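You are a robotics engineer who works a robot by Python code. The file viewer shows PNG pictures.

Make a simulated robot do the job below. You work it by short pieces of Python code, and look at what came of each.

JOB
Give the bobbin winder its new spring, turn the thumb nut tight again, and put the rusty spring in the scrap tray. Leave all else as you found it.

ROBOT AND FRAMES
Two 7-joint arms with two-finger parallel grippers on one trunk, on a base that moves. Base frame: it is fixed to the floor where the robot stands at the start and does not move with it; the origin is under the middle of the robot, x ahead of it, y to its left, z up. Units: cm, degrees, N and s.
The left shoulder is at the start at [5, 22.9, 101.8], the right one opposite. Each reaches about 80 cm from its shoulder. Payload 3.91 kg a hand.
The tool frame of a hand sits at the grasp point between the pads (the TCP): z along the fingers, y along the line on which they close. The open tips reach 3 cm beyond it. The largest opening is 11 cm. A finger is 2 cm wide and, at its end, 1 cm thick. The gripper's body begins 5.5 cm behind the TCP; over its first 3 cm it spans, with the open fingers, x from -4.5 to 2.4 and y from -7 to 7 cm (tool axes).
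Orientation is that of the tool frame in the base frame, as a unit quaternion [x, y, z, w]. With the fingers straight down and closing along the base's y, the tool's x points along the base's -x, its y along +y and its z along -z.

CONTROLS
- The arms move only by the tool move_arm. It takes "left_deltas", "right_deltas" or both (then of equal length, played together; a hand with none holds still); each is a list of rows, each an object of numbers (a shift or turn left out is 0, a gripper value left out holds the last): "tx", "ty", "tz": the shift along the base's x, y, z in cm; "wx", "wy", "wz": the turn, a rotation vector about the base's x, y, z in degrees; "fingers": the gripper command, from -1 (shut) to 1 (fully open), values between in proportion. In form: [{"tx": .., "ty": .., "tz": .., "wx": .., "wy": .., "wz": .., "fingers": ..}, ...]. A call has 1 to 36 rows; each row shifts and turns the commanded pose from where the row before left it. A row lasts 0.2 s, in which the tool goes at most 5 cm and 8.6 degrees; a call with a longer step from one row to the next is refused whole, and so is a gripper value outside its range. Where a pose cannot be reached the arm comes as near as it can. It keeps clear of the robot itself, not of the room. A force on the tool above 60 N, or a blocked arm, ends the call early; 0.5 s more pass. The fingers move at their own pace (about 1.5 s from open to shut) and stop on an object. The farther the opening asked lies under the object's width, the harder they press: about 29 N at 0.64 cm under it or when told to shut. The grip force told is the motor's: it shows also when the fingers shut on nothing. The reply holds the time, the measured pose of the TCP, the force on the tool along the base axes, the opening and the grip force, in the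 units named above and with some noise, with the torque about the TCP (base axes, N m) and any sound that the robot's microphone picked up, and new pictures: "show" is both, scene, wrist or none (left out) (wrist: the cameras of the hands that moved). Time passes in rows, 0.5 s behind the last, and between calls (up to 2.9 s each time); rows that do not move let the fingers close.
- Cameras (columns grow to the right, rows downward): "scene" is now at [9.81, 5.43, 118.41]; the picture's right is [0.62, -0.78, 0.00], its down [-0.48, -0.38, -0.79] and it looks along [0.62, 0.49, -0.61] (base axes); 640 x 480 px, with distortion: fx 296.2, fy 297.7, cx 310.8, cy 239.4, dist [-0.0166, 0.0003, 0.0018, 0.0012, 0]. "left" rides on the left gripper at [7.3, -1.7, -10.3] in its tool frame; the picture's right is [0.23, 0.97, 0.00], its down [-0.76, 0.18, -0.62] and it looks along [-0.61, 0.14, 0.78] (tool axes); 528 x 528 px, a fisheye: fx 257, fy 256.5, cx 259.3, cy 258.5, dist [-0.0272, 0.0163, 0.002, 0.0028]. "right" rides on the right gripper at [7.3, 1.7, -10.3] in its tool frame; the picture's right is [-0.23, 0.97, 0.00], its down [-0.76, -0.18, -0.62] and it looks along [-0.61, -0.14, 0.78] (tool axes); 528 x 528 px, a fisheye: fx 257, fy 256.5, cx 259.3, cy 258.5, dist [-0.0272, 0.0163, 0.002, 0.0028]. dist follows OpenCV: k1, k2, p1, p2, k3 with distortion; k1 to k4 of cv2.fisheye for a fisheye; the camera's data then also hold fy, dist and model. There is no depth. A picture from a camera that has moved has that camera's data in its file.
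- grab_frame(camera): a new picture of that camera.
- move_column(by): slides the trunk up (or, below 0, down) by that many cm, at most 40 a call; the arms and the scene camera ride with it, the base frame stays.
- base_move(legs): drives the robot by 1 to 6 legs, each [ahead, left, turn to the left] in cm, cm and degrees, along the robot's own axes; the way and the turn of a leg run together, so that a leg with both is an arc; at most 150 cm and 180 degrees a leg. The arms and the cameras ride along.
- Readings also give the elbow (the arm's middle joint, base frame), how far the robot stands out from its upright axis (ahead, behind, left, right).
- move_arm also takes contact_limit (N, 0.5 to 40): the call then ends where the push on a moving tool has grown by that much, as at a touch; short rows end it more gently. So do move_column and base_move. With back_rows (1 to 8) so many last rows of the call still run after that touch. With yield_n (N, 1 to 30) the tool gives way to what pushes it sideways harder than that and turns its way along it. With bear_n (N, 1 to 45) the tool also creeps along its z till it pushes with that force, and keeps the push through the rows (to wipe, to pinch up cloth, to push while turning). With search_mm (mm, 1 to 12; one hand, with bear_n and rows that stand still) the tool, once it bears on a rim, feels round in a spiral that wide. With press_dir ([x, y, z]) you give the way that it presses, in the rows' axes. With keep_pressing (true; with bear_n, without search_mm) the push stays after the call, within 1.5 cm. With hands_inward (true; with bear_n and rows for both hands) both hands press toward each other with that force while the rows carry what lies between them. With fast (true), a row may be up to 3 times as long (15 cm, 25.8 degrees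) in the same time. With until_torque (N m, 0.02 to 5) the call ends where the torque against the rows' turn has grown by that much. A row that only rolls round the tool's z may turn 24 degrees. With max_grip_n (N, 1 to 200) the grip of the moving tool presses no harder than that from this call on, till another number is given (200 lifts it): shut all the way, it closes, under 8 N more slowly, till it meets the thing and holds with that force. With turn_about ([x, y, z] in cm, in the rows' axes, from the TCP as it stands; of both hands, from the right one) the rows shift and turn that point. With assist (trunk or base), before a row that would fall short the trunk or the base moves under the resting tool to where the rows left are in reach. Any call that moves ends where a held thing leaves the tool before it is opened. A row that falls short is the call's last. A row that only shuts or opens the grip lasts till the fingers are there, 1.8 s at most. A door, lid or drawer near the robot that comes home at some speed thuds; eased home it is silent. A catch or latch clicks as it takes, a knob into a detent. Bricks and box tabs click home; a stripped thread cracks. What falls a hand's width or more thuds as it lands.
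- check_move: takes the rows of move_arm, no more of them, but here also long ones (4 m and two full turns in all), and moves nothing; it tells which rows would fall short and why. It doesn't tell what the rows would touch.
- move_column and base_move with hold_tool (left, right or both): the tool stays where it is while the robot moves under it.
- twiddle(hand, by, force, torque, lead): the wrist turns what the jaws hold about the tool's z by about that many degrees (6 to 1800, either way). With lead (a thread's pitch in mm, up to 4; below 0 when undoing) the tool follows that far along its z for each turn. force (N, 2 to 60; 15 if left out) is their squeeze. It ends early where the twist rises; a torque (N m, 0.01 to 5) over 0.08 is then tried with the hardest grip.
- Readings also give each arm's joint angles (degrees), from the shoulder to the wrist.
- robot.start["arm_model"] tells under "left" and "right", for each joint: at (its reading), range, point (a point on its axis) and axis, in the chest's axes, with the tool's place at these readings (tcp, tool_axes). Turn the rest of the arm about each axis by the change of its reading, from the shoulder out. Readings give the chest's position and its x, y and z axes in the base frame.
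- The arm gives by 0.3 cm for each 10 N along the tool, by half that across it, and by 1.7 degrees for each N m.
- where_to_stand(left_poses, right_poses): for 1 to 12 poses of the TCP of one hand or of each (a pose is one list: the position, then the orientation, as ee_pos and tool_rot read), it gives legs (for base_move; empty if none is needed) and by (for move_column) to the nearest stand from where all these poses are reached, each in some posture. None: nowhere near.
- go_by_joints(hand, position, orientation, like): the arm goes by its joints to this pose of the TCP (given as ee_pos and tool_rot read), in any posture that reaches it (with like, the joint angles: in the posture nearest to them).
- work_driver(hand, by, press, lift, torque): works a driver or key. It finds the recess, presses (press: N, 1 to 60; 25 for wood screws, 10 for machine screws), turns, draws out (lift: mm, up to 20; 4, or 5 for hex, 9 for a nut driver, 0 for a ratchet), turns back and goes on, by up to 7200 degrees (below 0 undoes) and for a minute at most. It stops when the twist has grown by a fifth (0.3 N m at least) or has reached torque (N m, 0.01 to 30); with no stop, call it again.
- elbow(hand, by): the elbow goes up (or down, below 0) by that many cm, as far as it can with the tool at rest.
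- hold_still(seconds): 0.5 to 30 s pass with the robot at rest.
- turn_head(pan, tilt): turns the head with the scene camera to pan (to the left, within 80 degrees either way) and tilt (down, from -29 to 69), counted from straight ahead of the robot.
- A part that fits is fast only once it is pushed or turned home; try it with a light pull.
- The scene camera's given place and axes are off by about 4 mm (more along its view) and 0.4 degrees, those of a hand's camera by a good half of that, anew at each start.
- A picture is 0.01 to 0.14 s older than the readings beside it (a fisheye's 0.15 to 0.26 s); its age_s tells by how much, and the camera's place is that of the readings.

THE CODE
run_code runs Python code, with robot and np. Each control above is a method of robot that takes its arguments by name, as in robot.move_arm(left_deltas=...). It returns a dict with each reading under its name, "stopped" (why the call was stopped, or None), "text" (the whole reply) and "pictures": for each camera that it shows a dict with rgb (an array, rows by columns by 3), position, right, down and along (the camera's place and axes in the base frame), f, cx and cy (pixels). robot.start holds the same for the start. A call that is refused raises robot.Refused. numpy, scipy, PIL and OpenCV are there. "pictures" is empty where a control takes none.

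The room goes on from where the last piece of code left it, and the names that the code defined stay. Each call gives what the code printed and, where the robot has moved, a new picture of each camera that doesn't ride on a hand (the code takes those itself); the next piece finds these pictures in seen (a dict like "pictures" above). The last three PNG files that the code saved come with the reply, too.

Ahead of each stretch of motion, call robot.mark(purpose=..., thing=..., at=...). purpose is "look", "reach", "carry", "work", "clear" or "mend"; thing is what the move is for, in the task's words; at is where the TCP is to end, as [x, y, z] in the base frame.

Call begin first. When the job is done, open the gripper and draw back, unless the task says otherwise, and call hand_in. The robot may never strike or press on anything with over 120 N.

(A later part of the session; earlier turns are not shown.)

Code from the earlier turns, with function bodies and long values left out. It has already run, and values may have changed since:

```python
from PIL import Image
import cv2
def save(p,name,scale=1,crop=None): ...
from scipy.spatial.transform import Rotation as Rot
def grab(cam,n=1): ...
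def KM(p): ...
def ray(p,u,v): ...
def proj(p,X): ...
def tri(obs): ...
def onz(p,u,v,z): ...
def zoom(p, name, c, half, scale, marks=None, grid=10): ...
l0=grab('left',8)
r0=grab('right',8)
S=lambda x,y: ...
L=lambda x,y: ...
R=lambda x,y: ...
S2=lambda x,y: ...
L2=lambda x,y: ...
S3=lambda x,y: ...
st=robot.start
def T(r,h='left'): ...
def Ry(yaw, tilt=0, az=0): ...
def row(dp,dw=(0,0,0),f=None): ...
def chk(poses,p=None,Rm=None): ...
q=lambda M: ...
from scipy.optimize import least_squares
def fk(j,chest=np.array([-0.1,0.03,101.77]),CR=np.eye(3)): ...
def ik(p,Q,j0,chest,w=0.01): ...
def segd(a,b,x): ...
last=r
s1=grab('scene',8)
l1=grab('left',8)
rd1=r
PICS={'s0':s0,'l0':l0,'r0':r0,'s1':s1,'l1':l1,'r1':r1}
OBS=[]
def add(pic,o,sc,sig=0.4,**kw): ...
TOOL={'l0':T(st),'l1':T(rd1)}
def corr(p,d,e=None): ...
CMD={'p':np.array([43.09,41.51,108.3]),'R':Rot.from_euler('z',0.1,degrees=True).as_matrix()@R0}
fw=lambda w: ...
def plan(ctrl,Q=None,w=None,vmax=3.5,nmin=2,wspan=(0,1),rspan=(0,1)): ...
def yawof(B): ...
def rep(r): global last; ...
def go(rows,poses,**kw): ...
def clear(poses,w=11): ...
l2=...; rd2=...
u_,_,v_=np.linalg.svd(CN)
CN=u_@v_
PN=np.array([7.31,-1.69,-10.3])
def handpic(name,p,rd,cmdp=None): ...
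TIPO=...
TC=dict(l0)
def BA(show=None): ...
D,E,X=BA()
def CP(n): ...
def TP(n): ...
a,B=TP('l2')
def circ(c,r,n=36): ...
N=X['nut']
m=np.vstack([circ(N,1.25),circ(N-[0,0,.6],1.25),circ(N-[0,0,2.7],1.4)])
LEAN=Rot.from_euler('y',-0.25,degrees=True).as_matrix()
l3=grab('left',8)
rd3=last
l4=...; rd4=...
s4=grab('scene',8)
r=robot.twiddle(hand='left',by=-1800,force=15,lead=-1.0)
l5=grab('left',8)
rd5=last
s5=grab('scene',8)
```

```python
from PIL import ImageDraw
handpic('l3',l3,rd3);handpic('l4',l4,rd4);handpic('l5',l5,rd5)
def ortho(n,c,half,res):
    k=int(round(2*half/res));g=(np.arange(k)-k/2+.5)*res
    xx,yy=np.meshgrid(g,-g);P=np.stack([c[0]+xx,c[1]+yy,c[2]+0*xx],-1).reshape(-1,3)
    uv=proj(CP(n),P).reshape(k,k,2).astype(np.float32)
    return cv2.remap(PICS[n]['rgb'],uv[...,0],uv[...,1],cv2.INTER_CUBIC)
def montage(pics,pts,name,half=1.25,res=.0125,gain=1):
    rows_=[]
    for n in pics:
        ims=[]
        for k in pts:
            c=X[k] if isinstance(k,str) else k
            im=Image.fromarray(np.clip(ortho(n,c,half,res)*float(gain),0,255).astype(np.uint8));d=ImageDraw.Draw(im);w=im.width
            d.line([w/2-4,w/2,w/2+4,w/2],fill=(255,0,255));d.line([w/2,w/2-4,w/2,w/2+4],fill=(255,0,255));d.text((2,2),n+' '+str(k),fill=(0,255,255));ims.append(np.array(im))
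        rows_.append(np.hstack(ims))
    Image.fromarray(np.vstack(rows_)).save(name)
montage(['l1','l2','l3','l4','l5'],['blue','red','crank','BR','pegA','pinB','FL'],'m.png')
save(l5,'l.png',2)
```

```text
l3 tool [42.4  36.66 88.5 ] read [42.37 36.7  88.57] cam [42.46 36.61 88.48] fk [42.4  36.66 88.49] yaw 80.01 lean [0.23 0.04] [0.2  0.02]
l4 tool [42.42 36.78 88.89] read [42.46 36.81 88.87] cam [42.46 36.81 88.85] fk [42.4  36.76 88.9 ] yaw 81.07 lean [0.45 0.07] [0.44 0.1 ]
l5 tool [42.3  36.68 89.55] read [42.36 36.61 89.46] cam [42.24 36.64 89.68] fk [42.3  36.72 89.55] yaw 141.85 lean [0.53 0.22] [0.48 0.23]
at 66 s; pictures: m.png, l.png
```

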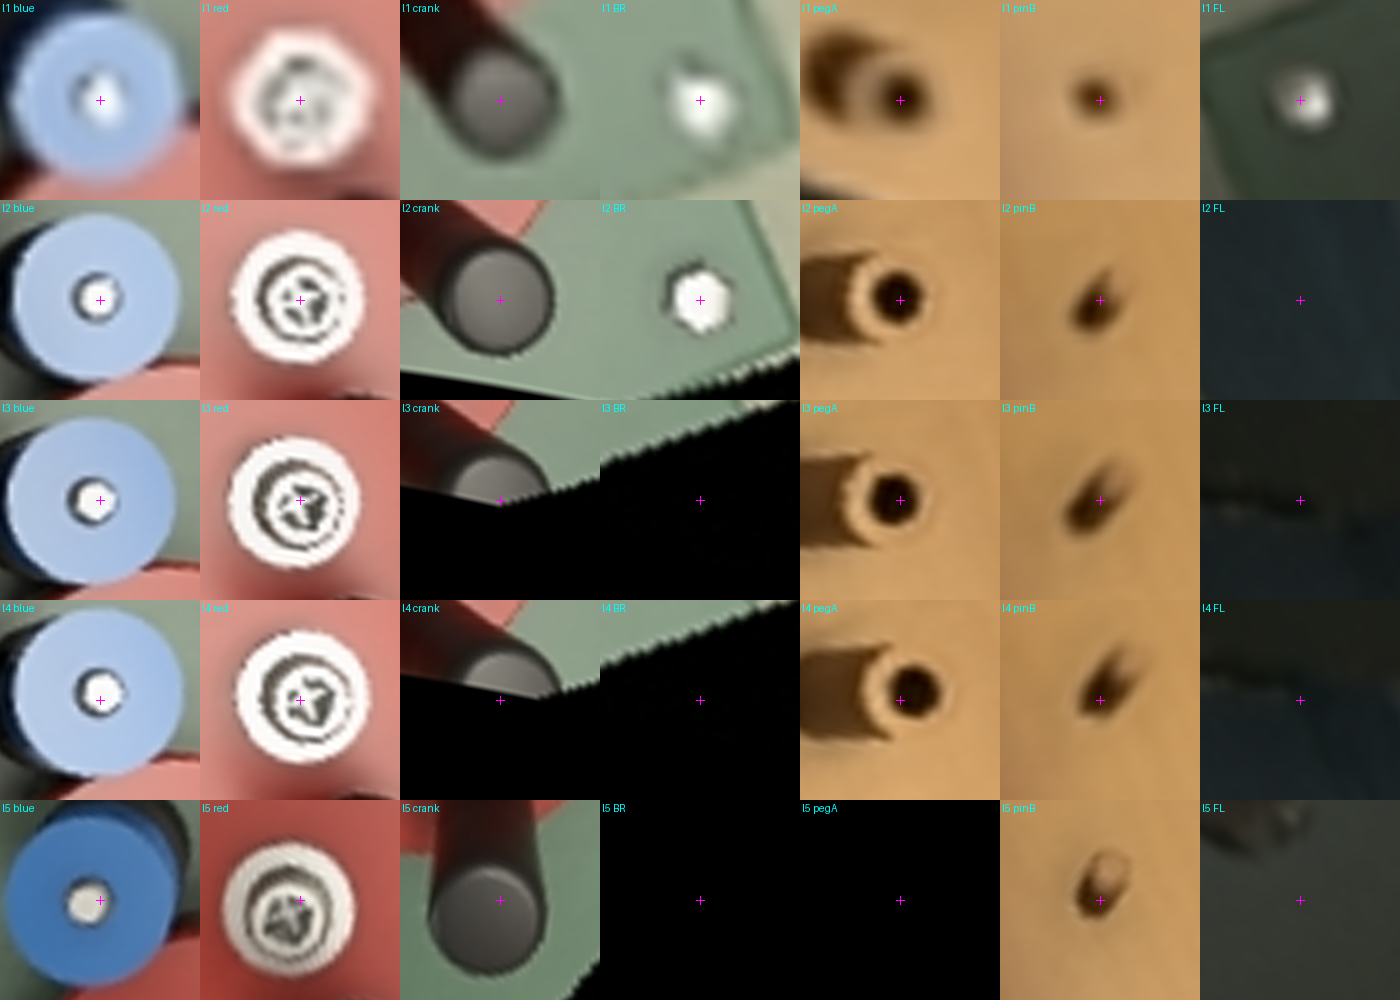

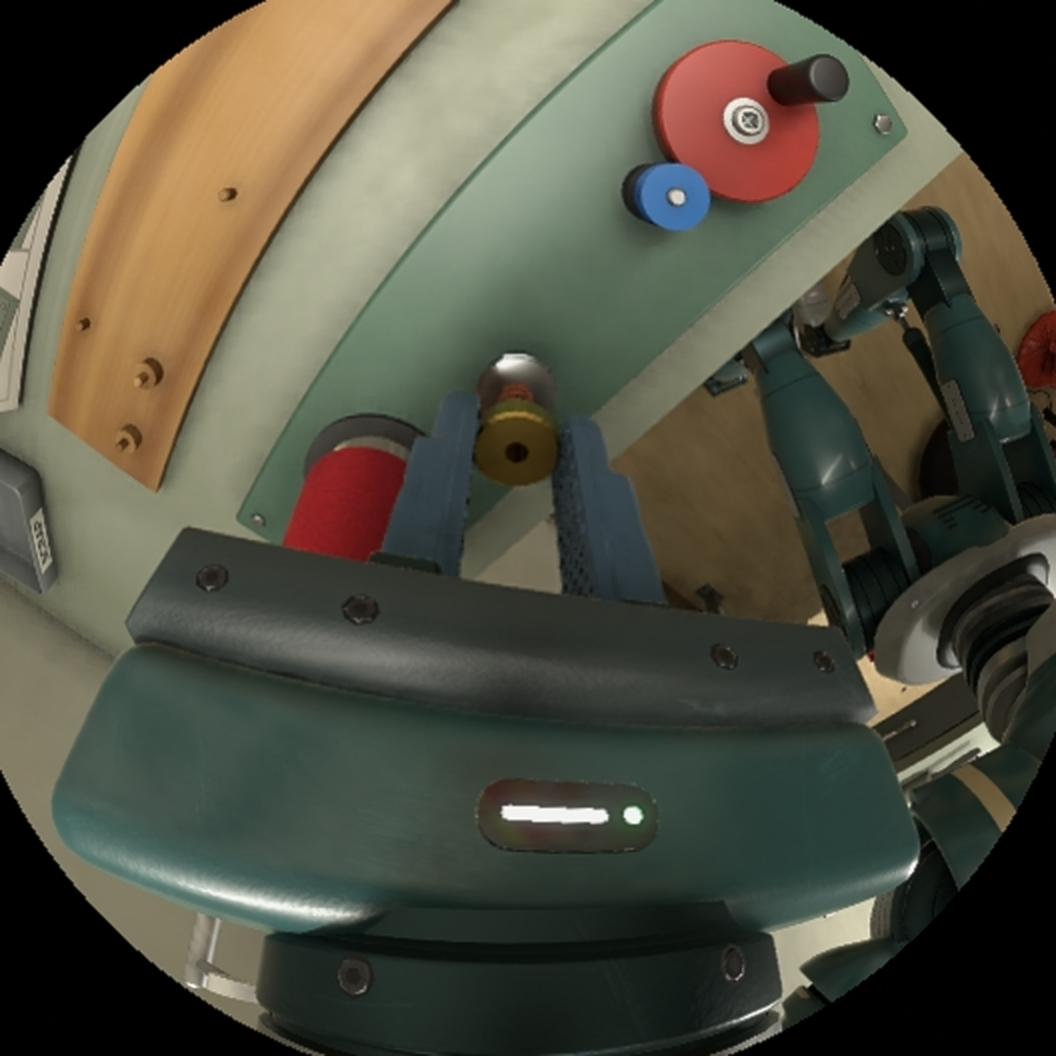

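```python
def addm(pic,half=1.25,res=.0125,sig=.3,**kw):
    w=int(round(2*half/res))
    for k,(x,y) in kw.items():
        P=X[k]+[((x%w)-w/2)*res,-((y%w)-w/2)*res,0];u,v=proj(CP(pic),P)[0]
        OBS[:]=[o for o in OBS if not(o[0]==pic and o[1]==k)];OBS.append((pic,k,u,v,sig))
addm('l2',blue=(98,298),red=(304,301),pinB=(1099,302))
addm('l3',blue=(94,501),red=(302,507),pegA=(894,499),pinB=(1099,497))
addm('l4',blue=(102,694),red=(311,701),pegA=(915,692),pinB=(1110,683))
addm('l5',blue=(88,904),red=(288,920),crank=(490,924),pinB=(1103,884))
add('l3',(203,155),9,sig=.3,nut=(507,640))
add('l5',(0,0),2,sig=.6,FR=(882,124),FL=(258,520),pinD=(82,324))
import inspect
def BA(show=None,ps=.06,rs=.17):
    names=sorted({o[1] for o in OBS}); names=[n for n in names if sum(o[1]==n for o in OBS)>1]
    pics=sorted({o[0] for o in OBS})
    X0=[X[n] if n in X else tri([(CP(o[0]),o[2],o[3]) for o in OBS if o[1]==n])[0] for n in names]
    def un(x): return dict(zip('slr',x[:18].reshape(3,6))),dict(zip(pics,x[20:20+6*len(pics)].reshape(-1,6))),dict(zip(names,x[20+6*len(pics):].reshape(-1,3)))
    def f(x,v=False):
        D,E,X=un(x);res=[]
        for pc in pics:
            ob=[o for o in OBS if o[0]==pc and o[1] in X]
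            e=proj(corr(PICS[pc],D[pc[0]],E[pc]),[X[o[1]] for o in ob])-[o[2:4] for o in ob]
            if v: print(pc,'rms',np.sqrt((e**2).mean()).round(2),E[pc],[(o[1],ee.round(1).tolist()) for o,ee in zip(ob,e) if np.abs(ee).max()>.7])
            res+=list((e/np.array([o[4] for o in ob])[:,None]).ravel())
            if pc[0]=='l':
                et=E[pc][:3]+np.cross(np.radians(E[pc][3:]),TOOL[pc][0]-PICS[pc]['position'])
                res+=list(et/ps)+list(E[pc][3:]/rs)
            else: res+=list(E[pc][:3]/.08)+list(E[pc][3:]/.06)
        e=proj(corr(TC,D['l']),[(t[0]*(1+x[18]),t[1],3+x[19]) for t in TIPO])-[t[2:] for t in TIPO]
        if v: print('tip',e.ravel(),x[18:20])
        res+=list(e.ravel()/.7)+[x[18]/.05,x[19]/.06]
        res+=list(D['s']/[.3,.3,.5,.3,.3,.3])+list(D['l']/[.17,.17,.3,.2,.2,.2])+list(D['r']/[.17,.17,.3,.2,.2,.2])
        return np.array(res)
    s=least_squares(f,np.r_[np.zeros(20+6*len(pics)),np.ravel(X0)]); f(s.x,True)
    D_,E_,X_=un(s.x); print(D_); sd=un(np.sqrt(np.diag(np.linalg.inv(s.jac.T@s.jac))))
    for n in (show or names): print(n,X_[n],'+-',sd[2][n])
    return D_,E_,X_
def TP(n):
    a,B=TOOL[n];e=E.get(n,np.zeros(6));Q=Rot.from_rotvec(np.radians(e[3:])).as_matrix();c=PICS[n]['position']
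    return c+e[:3]+Q@(a-c),Q@B
D,E,X=BA()
for n in ('l2','l3','l4','l5'):
    a,B=TP(n);print(n,a,np.degrees(B[:2,2]),'nut0 in tool',B.T@(X['nut']-a))
for n in ('l1','l2','l5'):
    Image.fromarray(ortho(n,[56,40,80.45],15,.03)).save(n+'.png')
```

```text
l0 rms 2.09 [-0.24  0.2  -0.12  0.83 -0.28 -1.41] [('nut', [-1.9, -0.7]), ('pinB', [-2.7, -2.5]), ('mast', [0.7, -1.4]), ('FL', [5.7, 5.8]), ('drv', [-0.9, -0.3]), ('pegC', [-0.4, -0.7])]
l1 rms 2.61 [ 0.14  0.17  0.05  0.24 -0.01 -1.56] [('nut', [-0.7, -2.2]), ('spr', [1.0, -1.1]), ('pegA', [0.8, -0.7]), ('pinB', [-1.2, -4.0]), ('blue', [-1.8, -0.4]), ('red', [-2.0, 0.6]), ('crank', [-1.3, 1.2]), ('BR', [-0.1, 0.8]), ('FR', [-1.3, 1.9]), ('FL', [5.6, 10.7]), ('drv', [0.1, 0.7]), ('pegC', [1.1, -0.3]), ('pinD', [-0.3, -5.1])]
l2 rms 0.4 [ 0.09  0.04  0.23 -0.28 -0.04  0.23] [('spr', [-0.7, -0.3]), ('pinB', [0.8, 0.3])]
l3 rms 0.41 [ 0.07  0.06  0.12 -0.09 -0.1   0.22] [('pinB', [0.9, 0.3])]
l4 rms 0.24 [ 0.01 -0.03  0.06 -0.12  0.05  0.26] []
l5 rms 8.33 [ 0.    0.02 -0.35 -0.01  0.24  1.95] [('blue', [-0.7, 0.2]), ('red', [-0.9, 0.3]), ('crank', [-0.4, 0.9]), ('pinB', [-2.0, -3.0]), ('FR', [-1.4, 2.0]), ('FL', [28.9, 8.1]), ('pinD', [-5.7, -4.2])]
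r0 rms 0.45 [ 0.07 -0.02 -0.07 -0.02 -0.    0.01] [('nut', [-0.9, 0.0]), ('pegA', [-0.3, -0.8]), ('pinB', [0.9, -0.3])]
r1 rms 0.46 [-0.04  0.09  0.06  0.04  0.01  0.04] [('pinB', [0.5, -1.0]), ('red', [0.2, 1.0])]
s0 rms 0.69 [-0.03 -0.06  0.03 -0.02 -0.01  0.03] [('nut', [-0.9, 0.0]), ('pinB', [-0.7, -0.6]), ('FL', [1.1, 2.5]), ('drv', [-1.0, -0.1])]
s1 rms 1.0 [ 0.03  0.06 -0.06 -0.    0.02 -0.03] [('nut', [-1.7, 0.2]), ('pinB', [-1.6, -0.3]), ('pinD', [-1.2, -0.4]), ('FL', [3.8, 2.0]), ('mast', [0.2, -1.2]), ('ring', [0.8, -0.7])]
tip [-0.64  0.44 -1.01  0.84  0.23 -0.76 -0.08 -0.2   0.57  0.1  -1.42 -0.64
 -0.45 -0.63] [-0.05 -0.03]
{'s': array([-0.06,  0.23,  0.86, -0.58,  0.29, -0.28]), 'l': array([-0.12,  0.03,  0.18, -0.29,  0.65,  0.73]), 'r': array([ 0.36,  0.  ,  0.27,  0.14,  0.49, -0.34])}
BR [54.07 22.33 81.17] +- [0.07 0.06 0.12]
FL [36.33 52.01 77.48] +- [0.06 0.08 0.14]
FR [47.26 19.38 81.15] +- [0.06 0.07 0.12]
blue [46.79 29.63 84.63] +- [0.04 0.04 0.1 ]
cone [40.86 45.26 91.72] +- [0.05 0.06 0.11]
crank [49.33 24.05 85.38] +- [0.05 0.05 0.1 ]
drv [32.58 57.24 78.9 ] +- [0.08 0.12 0.19]
mast [ 39.07  50.28 100.99] +- [0.06 0.07 0.11]
nut [42.45 36.96 86.33] +- [0.03 0.04 0.09]
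pegA [60.04 30.13 81.65] +- [0.1  0.06 0.13]
pegC [51.53 52.53 80.76] +- [0.1  0.11 0.17]
pinB [53.93 43.   81.22] +- [0.06 0.07 0.12]
pinD [54.75 53.51 81.04] +- [0.09 0.12 0.15]
red [48.43 25.93 83.  ] +- [0.05 0.05 0.1 ]
ring [ 40.94  45.11 100.68] +- [0.06 0.05 0.11]
spr [61.84 33.36 81.2 ] +- [0.1  0.07 0.13]
l2 [42.52 36.83 92.55] [-0.24 -0.22] nut0 in tool [-0.15  0.07  6.21]
l3 [42.46 36.7  88.61] [ 0.32 -0.05] nut0 in tool [-0.26  0.07  2.28]
l4 [42.39 36.72 88.93] [ 0.4  -0.05] nut0 in tool [-0.25  0.    2.6 ]
l5 [42.16 36.48 89.24] [0.29 0.22] nut0 in tool [-0.06 -0.55  2.91]
at 66 s; pictures: l1.png, l2.png, l5.png
```

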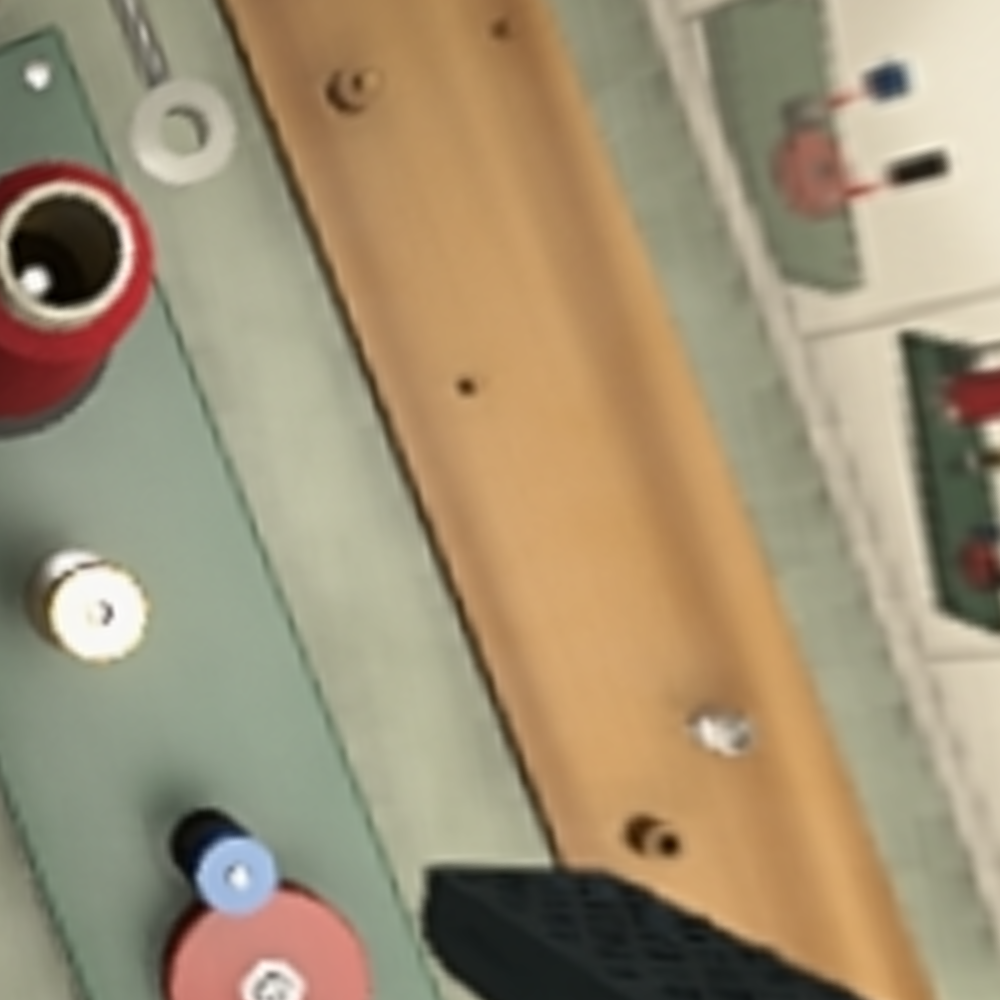

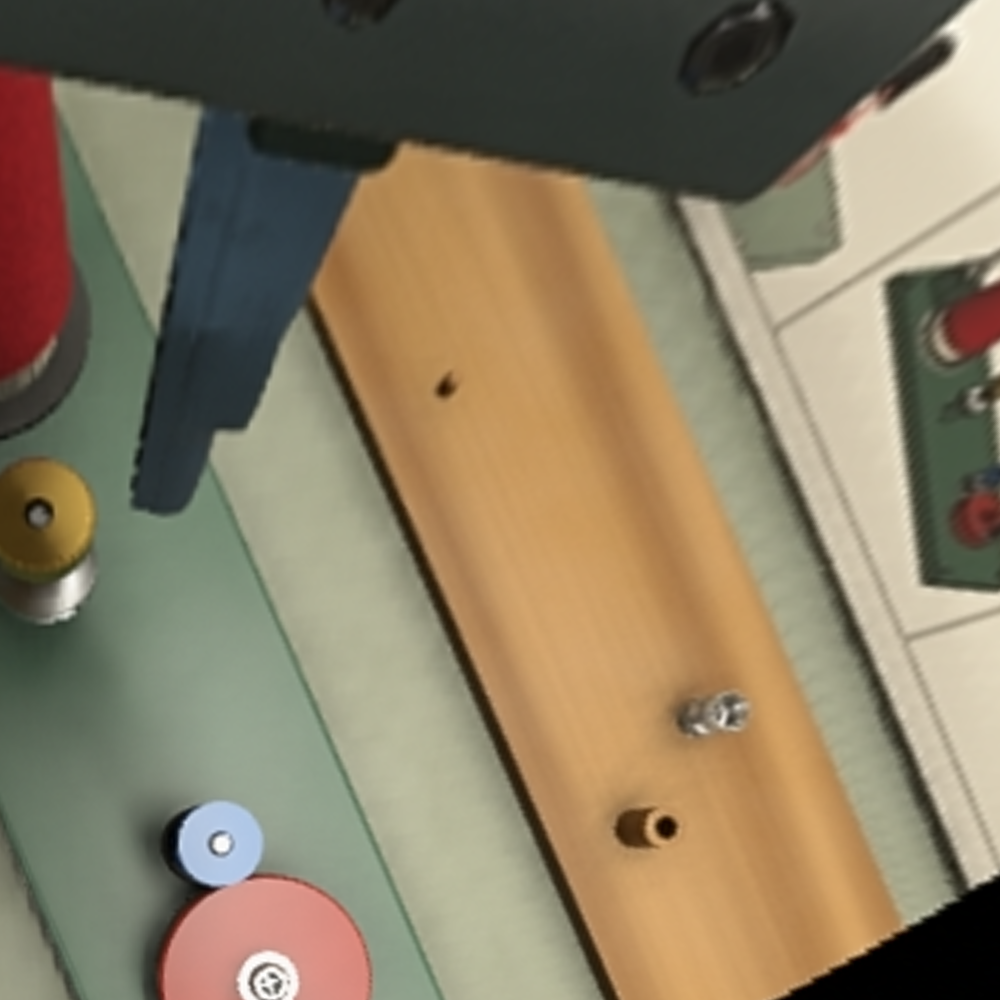

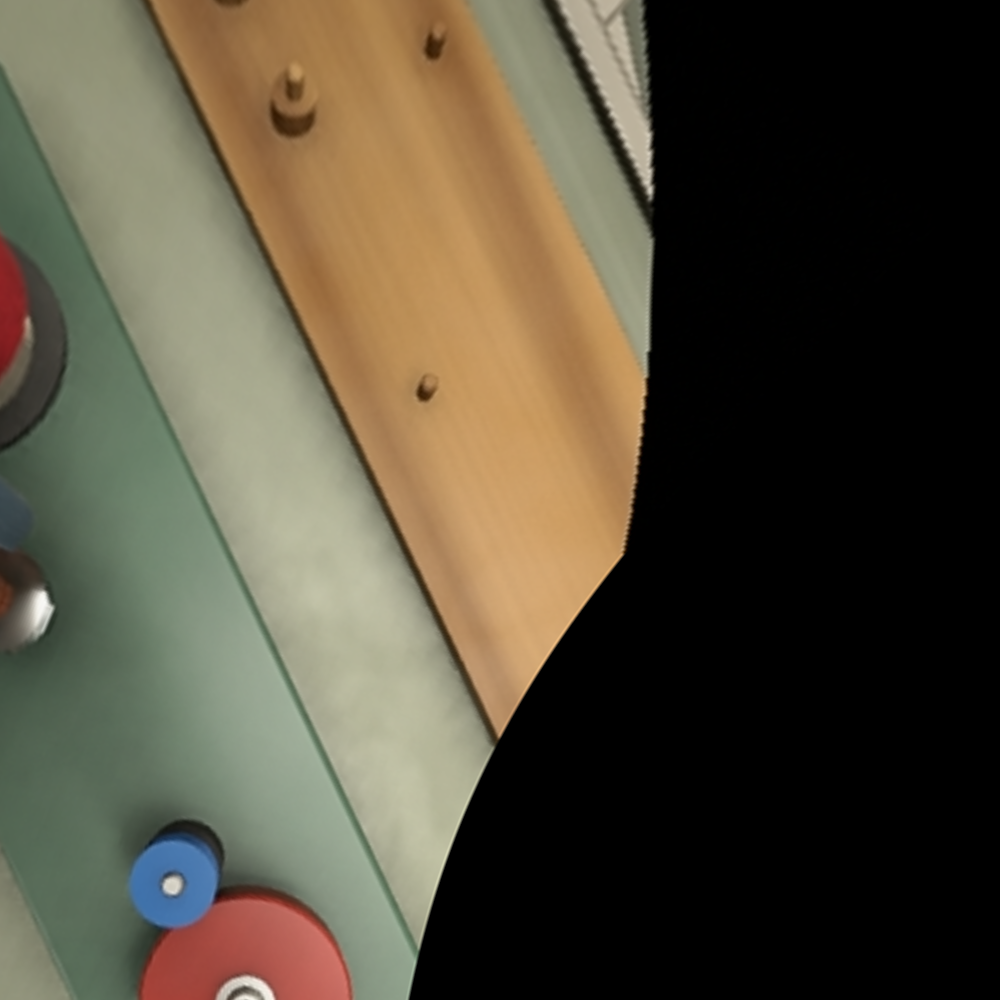

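```python
OBS[:]=[(o[0],'BL')+o[2:] if (o[0],o[1])==('l5','FL') else o for o in OBS]
D,E,X=BA()
for n in ('l2','l3','l4','l5'):
    a,B=TP(n);print(n,a,np.degrees(B[:2,2]),'nut0 in tool',B.T@(X['nut']-a))
def intool(u,v,z):
    o,d=ray(corr(TC,D['l']),u,v);return o+d*(z-o[2])/d[2]
for z in (2,2.1,2.2): print('held nut',intool(203+498/9-.5,155+641/9-.5,z))
print('card top L',tri([(CP('s0'),235+139/6-.5,60+50/6-.5),(CP('s1'),228,73)]),'top R',tri([(CP('s0'),235+1157/6-.5,60+102/6-.5),(CP('s1'),411,82)]),'bot R',tri([(CP('s0'),235+1020/6-.5,60+882/6-.5),(CP('s1'),387.5,224)]),'bot L',tri([(CP('l0'),255+517/6-.5,125+884/6-.5),(CP('s1'),146+432/6-.5,145+328/6-.5)]))
for a,b in [((1100,762),(28,287)),((795,856),(295,293)),((808,1040),(365,207)),((1087,948),(112,203))]:
    print('tray',tri([(CP('l1'),255+a[0]/6-.5,85+a[1]/6-.5),(CP('s1'),146+b[0]/6-.5,145+b[1]/6-.5)]))
montage(['l1','l2','l3','l5','s1'],[[54.44,43.21,z] for z in (80.2,80.4,80.6)]+[[62.05,33.27,z] for z in (80.4,81,81.6)],'m.png')
```

```text
l0 rms 0.18 [-0.03  0.01 -0.03  0.08  0.02 -0.02] []
l1 rms 0.2 [-0.01 -0.03  0.01  0.11  0.1  -0.06] []
l2 rms 0.21 [-0.02 -0.02  0.15 -0.05 -0.07 -0.01] []
l3 rms 0.16 [ 0.01  0.05  0.06 -0.03 -0.11 -0.06] []
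l4 rms 0.11 [-0.02 -0.03 -0.01 -0.02  0.11 -0.1 ] []
l5 rms 0.25 [ 0.09  0.   -0.16  0.02  0.1   0.09] []
r0 rms 0.22 [ 0.04 -0.01 -0.05 -0.02 -0.    0.  ] []
r1 rms 0.37 [-0.03  0.06  0.04  0.02  0.    0.02] [('red', [0.5, 0.7])]
s0 rms 0.18 [ 0.01 -0.   -0.01  0.    0.01 -0.02] []
s1 rms 0.19 [-0.01 -0.   -0.   -0.02  0.    0.02] []
tip [ 0.64  0.3   0.18  0.61  0.18 -0.1  -0.16  0.53  1.08  0.23 -1.38 -0.26
 -0.41 -0.23] [-0.05 -0.  ]
{'s': array([ 0.05,  0.13,  0.01, -0.61,  0.19, -0.04]), 'l': array([ 0.03,  0.08,  0.1 , -0.03,  0.08,  0.29]), 'r': array([ 0.24, -0.04,  0.03,  0.01,  0.2 , -0.1 ])}
BL [41.3 51.9 81.2] +- [0.07 0.1  0.17]
BR [54.12 22.16 81.23] +- [0.07 0.06 0.12]
FL [34.37 48.99 81.22] +- [0.06 0.08 0.14]
FR [47.19 19.19 81.23] +- [0.06 0.07 0.12]
blue [46.8  29.56 84.59] +- [0.04 0.04 0.1 ]
cone [40.31 44.74 92.43] +- [0.05 0.05 0.11]
crank [49.24 23.94 85.5 ] +- [0.05 0.05 0.1 ]
drv [31.85 55.77 80.27] +- [0.07 0.11 0.18]
mast [ 38.41  49.59 101.68] +- [0.06 0.07 0.11]
nut [42.41 36.73 86.63] +- [0.03 0.04 0.09]
pegA [60.14 29.98 81.79] +- [0.1  0.06 0.13]
pegC [50.54 51.8  81.65] +- [0.1  0.1  0.17]
pinB [54.39 43.2  80.89] +- [0.06 0.07 0.12]
pinD [55.04 53.75 80.88] +- [0.1  0.12 0.16]
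red [48.42 25.83 83.05] +- [0.05 0.05 0.1 ]
ring [ 40.39  44.74 101.28] +- [0.06 0.05 0.11]
spr [61.97 33.26 81.25] +- [0.1  0.07 0.14]
l2 [42.45 36.81 92.5 ] [-0.21  0.01] nut0 in tool [ 0.08 -0.    5.87]
l3 [42.44 36.7  88.56] [0.34 0.01] nut0 in tool [-0.02  0.04  1.92]
l4 [42.4  36.74 88.88] [0.34 0.05] nut0 in tool [ 0.01 -0.    2.25]
l5 [42.37 36.68 89.4 ] [0.43 0.24] nut0 in tool [-0.   -0.04  2.77]
held nut [-0.08  0.    2.  ]
held nut [-0.13  0.02  2.1 ]
held nut [-0.19  0.03  2.2 ]
card top L (array([ 67.82,  67.92, 106.58]), [0.02, 0.02]) top R (array([ 87.11,  31.69, 106.  ]), [0.04, 0.04]) bot R (array([73.35, 25.7 , 79.61]), [0.06, 0.06]) bot L (array([56.15, 64.5 , 79.86]), [0.09, 0.09])
tray (array([45.59, 77.37, 81.97]), [0.08, 0.08])
tray (array([51.94, 67.49, 82.27]), [0.06, 0.06])
tray (array([58.44, 71.9 , 82.15]), [0.18, 0.18])
tray (array([52.03, 81.77, 81.91]), [0.02, 0.02])
at 66 s; pictures: m.png
```

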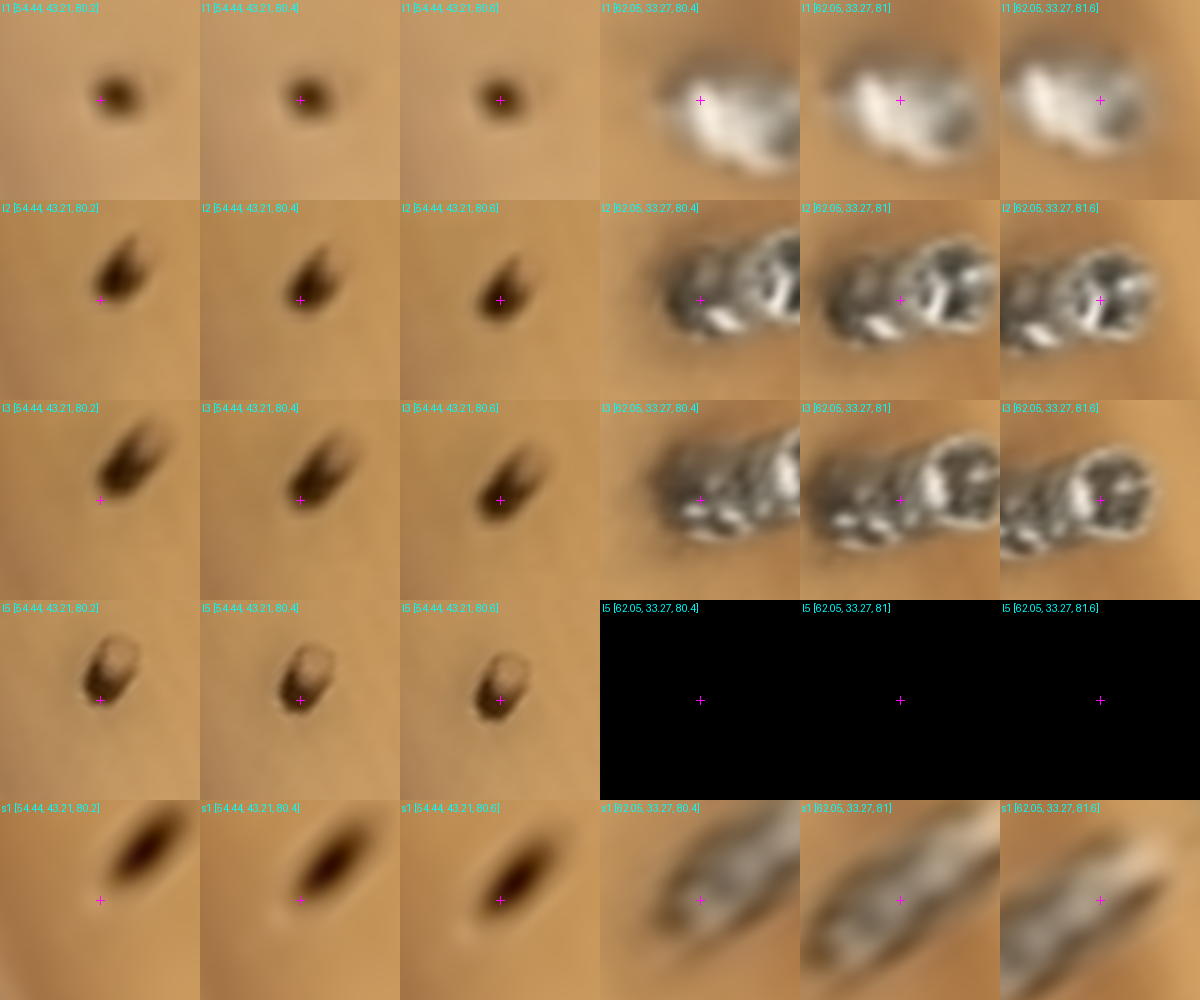

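```python
CMD['p'],CMD['R']=TOOL['l5'][0].copy(),TOOL['l5'][1].copy()
def chain(*segs):
    keep=dict(CMD);rows=[];poses=[]
    for a,k in segs:
        r_,p_=plan(*a,**k);rows+=r_;poses+=p_;CMD['p'],CMD['R']=p_[-1]
    CMD.update(keep);return rows,poses
def up(dz_list):
    p=CMD['p'].copy();rows=[];poses=[]
    for dz in dz_list: p=p+[0,0,dz];rows.append(row((0,0,dz)));poses.append((p,CMD['R']))
    return rows,poses
def lifted(dzs,*a,**k):
    keep=dict(CMD);r0_,p0_=up(dzs);CMD['p']=p0_[-1][0];r1_,p1_=plan(*a,**k);CMD.update(keep);return r0_+r1_,p0_+p1_
PARK=np.array([57,38.8])
rows,poses=lifted([.3,.5,.7],[[42.5,36.7,94],[57,38.8,93],[57,38.8,84.8]],Ry(45))
c=robot.check_move(left_deltas=rows)['text'];print(len(rows),clear(poses,3),c)
if c.startswith('every') and clear(poses,3).min()>1.5:
    robot.mark(purpose='carry',thing='thumb nut',at=[57,38.8,83.8])
    go(rows,poses)
    l6=grab('left',8);rd6=last;s6=grab('scene',8)
    save(l6,'l.png',2);u,v=proj(CP('s1'),[57,38.8,82])[0];zoom(s6,'s.png',(u,v),(30,25),18)
```

```text
17 [2.  2.  2.  2.3 3.5 4.5 5.  4.8 4.6 5.5 7.  8.2 9.1 9.5 9.6 9.5 9.5] every row is in reach
t 69.9 stop None | pos [57.15 38.91 84.71] cmd [57.  38.8 84.8] fk [57.04 38.8  84.79] yaw 45.0 lean [0. 0.] F [-0.4, 0.7, -0.9] Tq [-0.03, -0.03, -0.01] w 2.42 grip 28.1 j [-46.8, 127.3, 30.3, 91.4, 115.8, -68.6, 65.6] elbow [30.09, 46.96, 114.14] chest [9.49, 0.04, 101.77] [-23.8, 26.5]
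   left joints allow a turn about the tool's z of : [240.0, -120.0]
s.png origin 266 202 scale 18
at 70 s; pictures: scene, l.png, s.png
```

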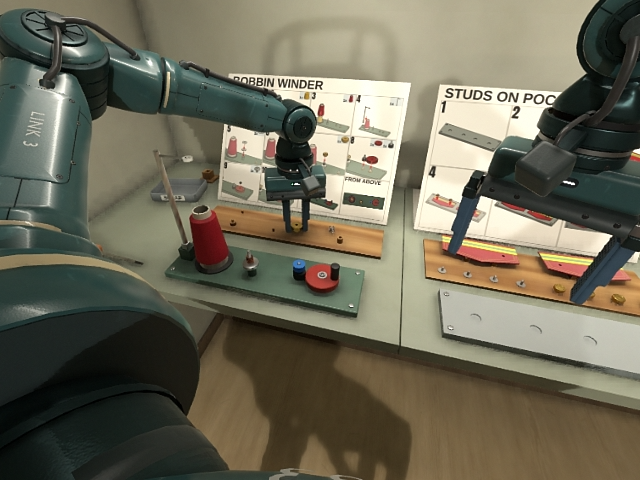

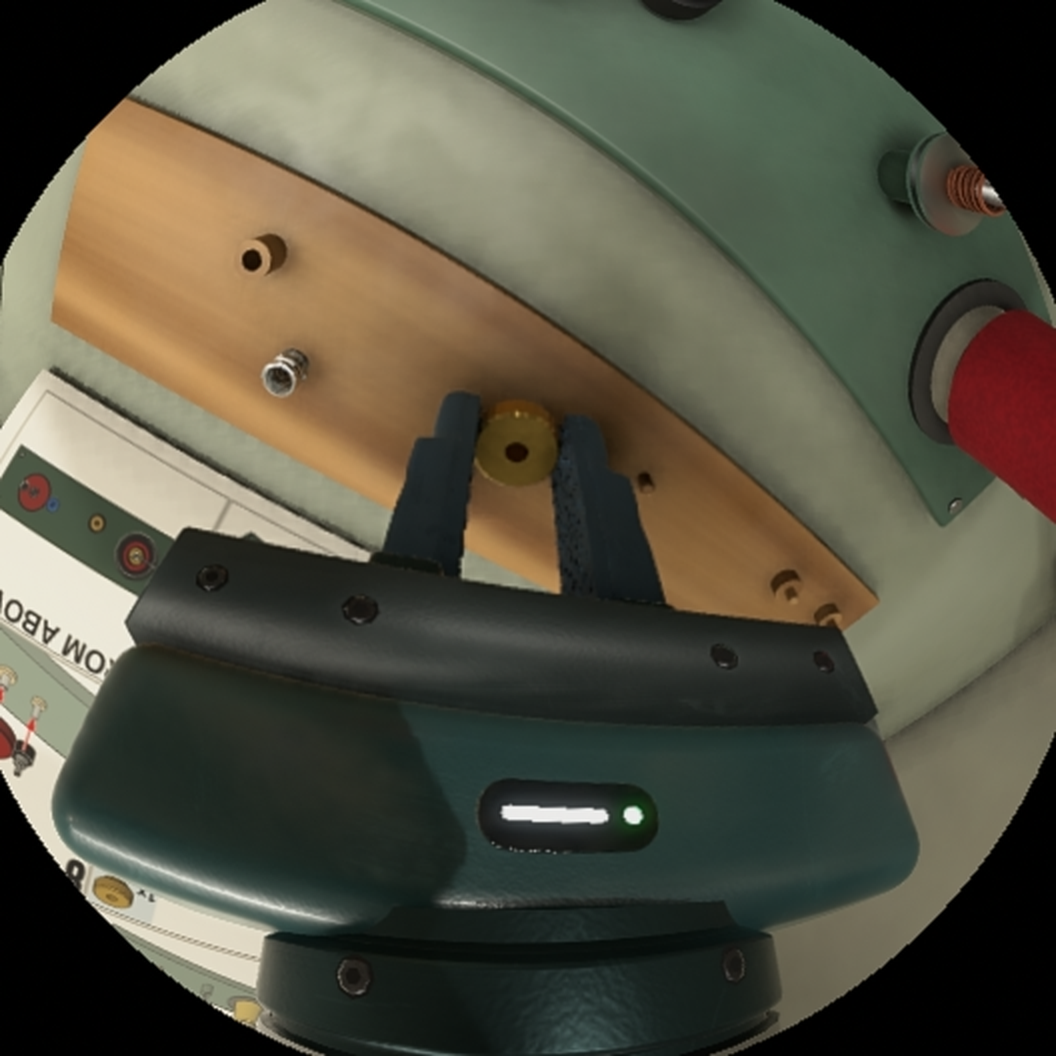

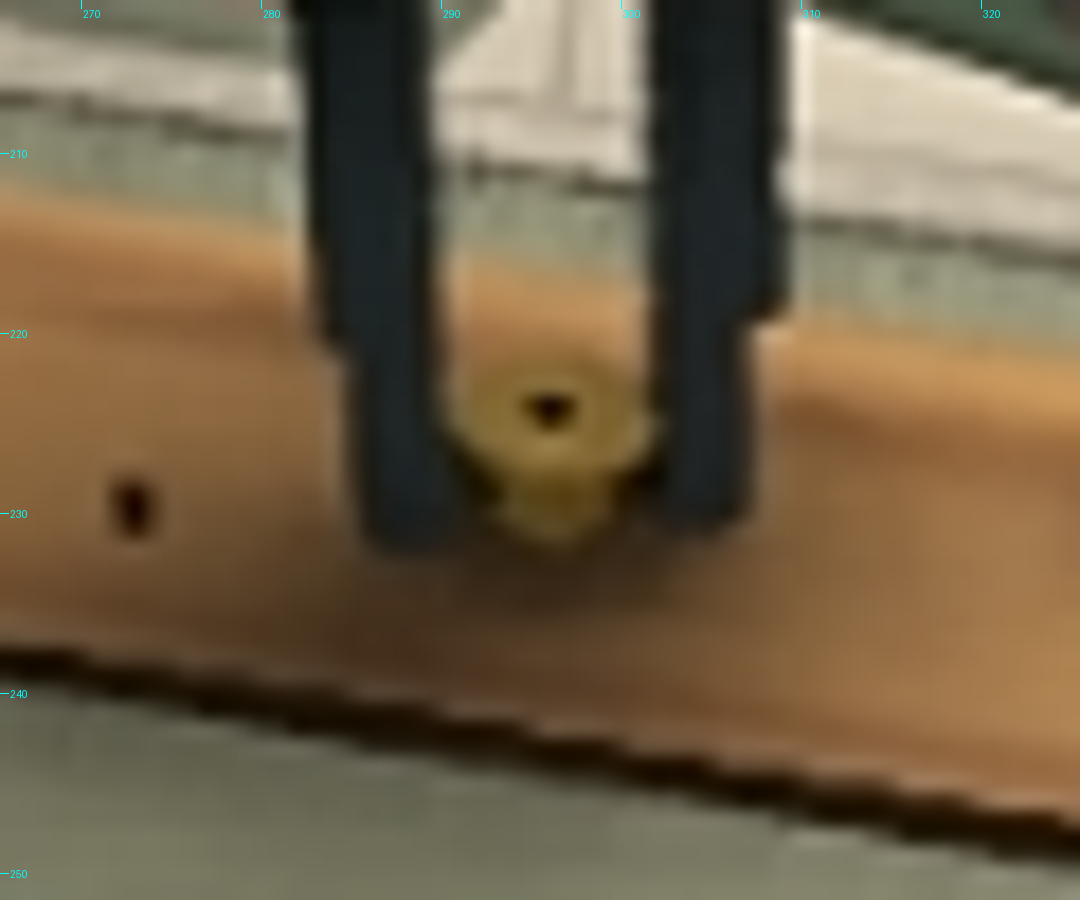

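```python
rows,poses=up([-.25,-.2]+[-.08]*11)
r=go(rows,poses,contact_limit=2.5)
l7=grab('left',8);rd7=last
handpic('l6',l6,rd6);handpic('l7',l7,rd7)
zoom(l7,'l.png',(258,205),(55,50),8)
zoom(l6,'l2.png',(475,95),(45,40),12)
zoom(l6,'l3.png',(137,158),(40,50),11)
```

```text
t 72.6 stop stopped in row 11 (left hand): the force on the tool changed by as much as was asked; the commanded pose now lies on the row's line, as far along as the tool got | pos [57.15 38.7  83.88] cmd [57.   38.8  83.47] fk [57.09 38.79 83.9 ] yaw 45.3 lean [0.11 0.04] F [0.1, 1.2, -0.1] Tq [0.01, -0.01, 0.0] w 2.42 grip 27.4 j [-47.9, 127.4, 30.1, 91.4, 115.5, -67.3, 65.8] elbow [30.26, 46.67, 113.73] chest [9.49, 0.04, 101.77] [-23.8, 26.5]
   left joints allow a turn about the tool's z of : [240.0, -120.0]
   stopped in row 11 (left hand) : the force on the tool changed by as much as was asked; the commanded pose now lies on the row's line, as far along as the tool got
l6 tool [57.08 38.8  84.8 ] read [57.15 38.91 84.71] cam [57.17 38.7  84.82] fk [57.04 38.8  84.82] yaw 45.15 lean [0.03 0.04] [0.04 0.05]
l7 tool [57.1  38.78 83.92] read [57.15 38.7  83.88] cam [57.07 38.82 83.94] fk [57.09 38.79 83.93] yaw 45.31 lean [0.07 0.01] [0.09 0.01]
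l.png origin 203 155 scale 8
l2.png origin 430 55 scale 12
l3.png origin 97 108 scale 11
at 73 s; pictures: scene, l.png, l2.png, l3.png
```

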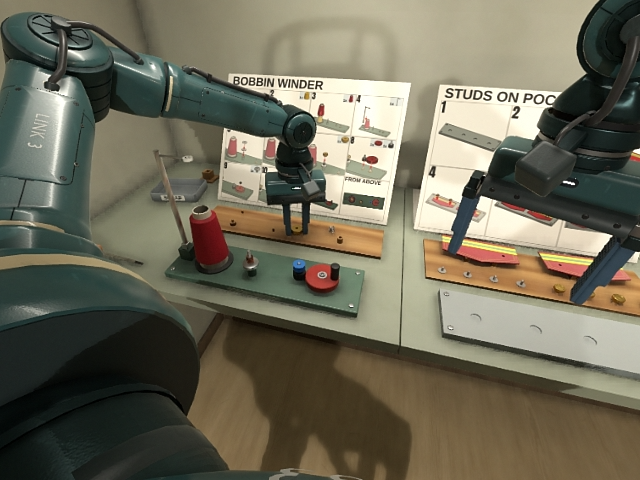

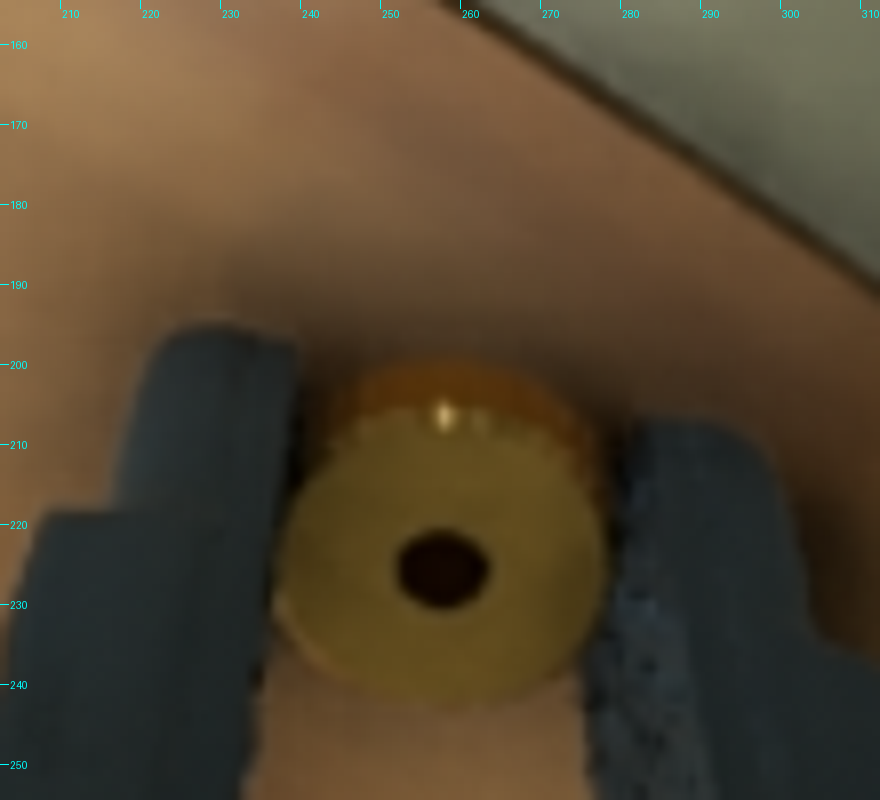

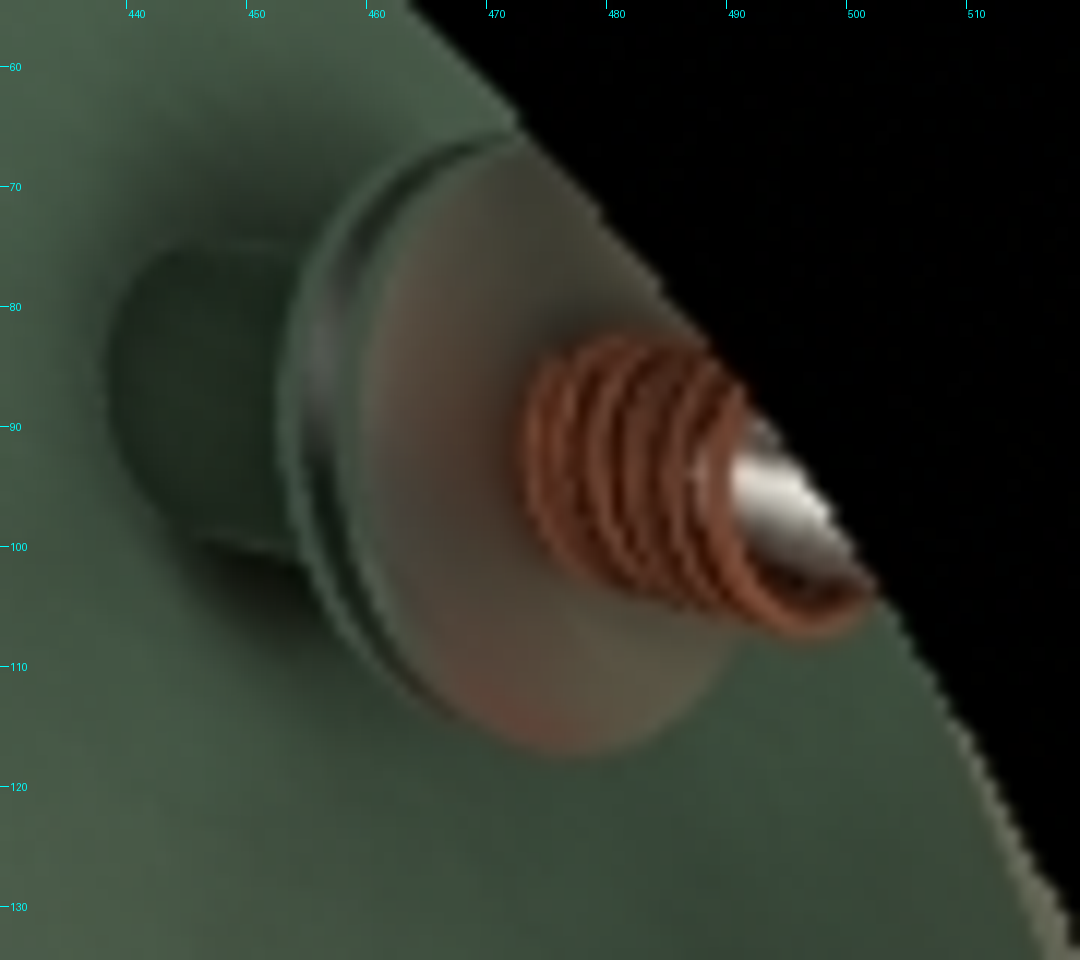

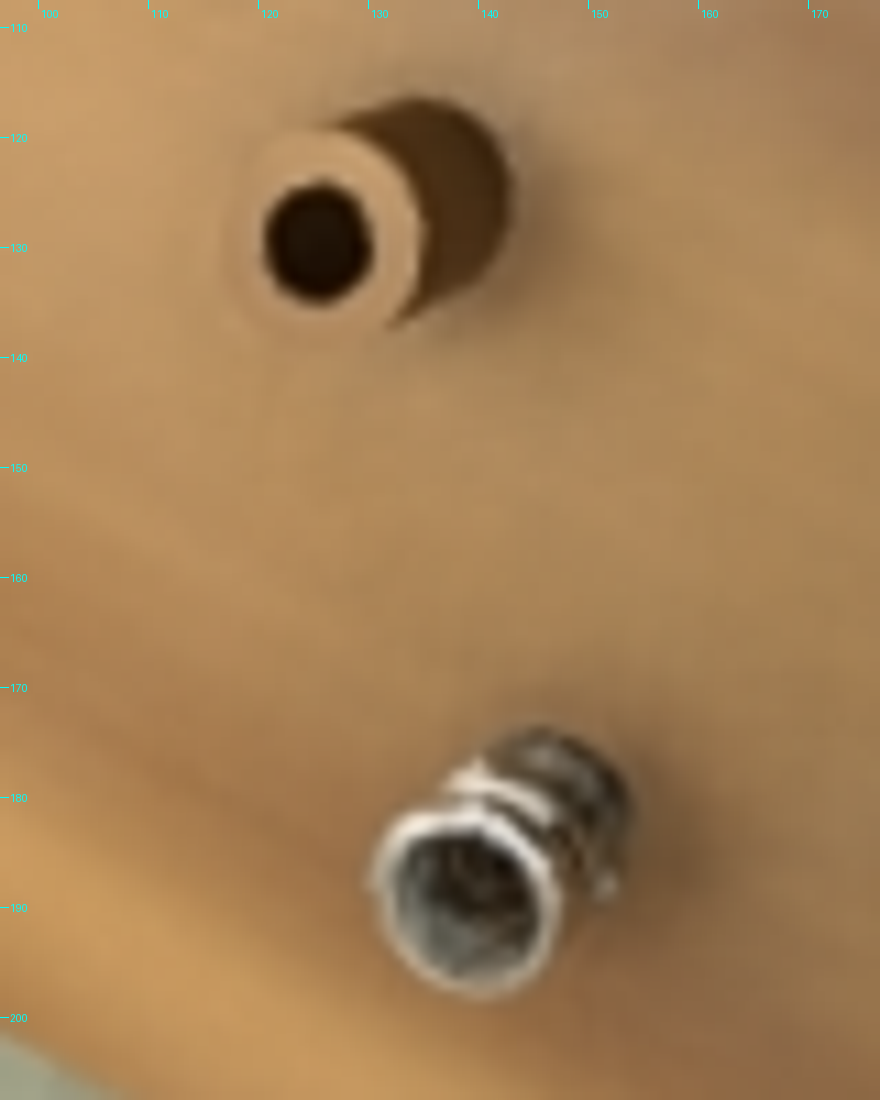

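```python
CMD['p']=np.array([57,38.8,83.92]); PARKCMD=dict(CMD)
robot.mark(purpose='clear',thing='thumb nut',at=[57,38.8,83.9])
go([row((0,0,0),f=fw(3.6))],[(CMD['p'],CMD['R'])])
l8=grab('left',8);rd8=last
zoom(l8,'l2.png',(258,205),(55,50),8)
rows,poses=lifted([.6,1.2],[[56.5,38.8,94],[42.41,36.7,95],[42.41,36.7,90.3]],Ry(80),w=2.3,wspan=(.15,1))
c=robot.check_move(left_deltas=rows)['text'];print(len(rows),clear(poses,3),c)
if c.startswith('every') and clear(poses,3).min()>1.5:
    robot.mark(purpose='reach',thing='rusty spring',at=[42.41,36.7,87.3])
    go(rows,poses)
    l9=grab('left',8);rd9=last;s9=grab('scene',8)
    handpic('l8',l8,rd8);handpic('l9',l9,rd9)
    zoom(l9,'l.png',(258,200),(45,45),11)
    montage(['l6','l7','l8','l9'],['blue','red','pegA','pinB','BL',[62.05,33.27,81.9],[57.1,38.8,82]],'m.png')
```

```text
t 73.2 stop None | pos [57.15 38.69 83.88] cmd [57.   38.8  83.92] fk [57.09 38.79 83.9 ] yaw 45.3 lean [0.11 0.04] F [0.0, 0.0, -0.5] Tq [0.02, 0.0, -0.02] w 3.59 grip 0.1 j [-47.9, 127.4, 30.1, 91.4, 115.5, -67.3, 65.8] elbow [30.26, 46.67, 113.73] chest [9.49, 0.04, 101.77] [-23.8, 26.5]
   left_mean force : [0.03, 0.13, 0.2]
   right_mean force : [-0.03, -0.05, 0.06]
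   left joints allow a turn about the tool's z of : [240.0, -120.0]
l2.png origin 203 155 scale 8
10 [9.4 9.7 9.6 9.1 8.3 5.9 2.9 2.2 3.  3.1] every row is in reach
t 75.6 stop None | pos [42.37 36.64 90.19] cmd [42.41 36.7  90.3 ] fk [42.4  36.77 90.19] yaw 80.2 lean [-0.34 -0.13] F [0.2, 0.4, -0.8] Tq [0.02, 0.01, -0.02] w 2.31 grip 0.1 j [-3.1, 105.7, 10.0, 124.1, 107.0, -86.7, 115.5] elbow [16.94, 52.56, 110.32] chest [9.56, 0.01, 101.73] [-23.8, 26.5]
   left joints allow a turn about the tool's z of : [290.0, -80.0]
l8 tool [57.1  38.78 83.92] read [57.15 38.69 83.88] cam [57.07 38.82 83.94] fk [57.09 38.79 83.93] yaw 45.31 lean [0.07 0.01] [0.09 0.01]
l9 tool [42.42 36.73 90.23] read [42.37 36.64 90.19] cam [42.53 36.7  90.15] fk [42.4  36.77 90.26] yaw 80.15 lean [-0.21 -0.16] [-0.13 -0.22]
l.png origin 213 155 scale 11
at 76 s; pictures: scene, l2.png, l.png, m.png
```

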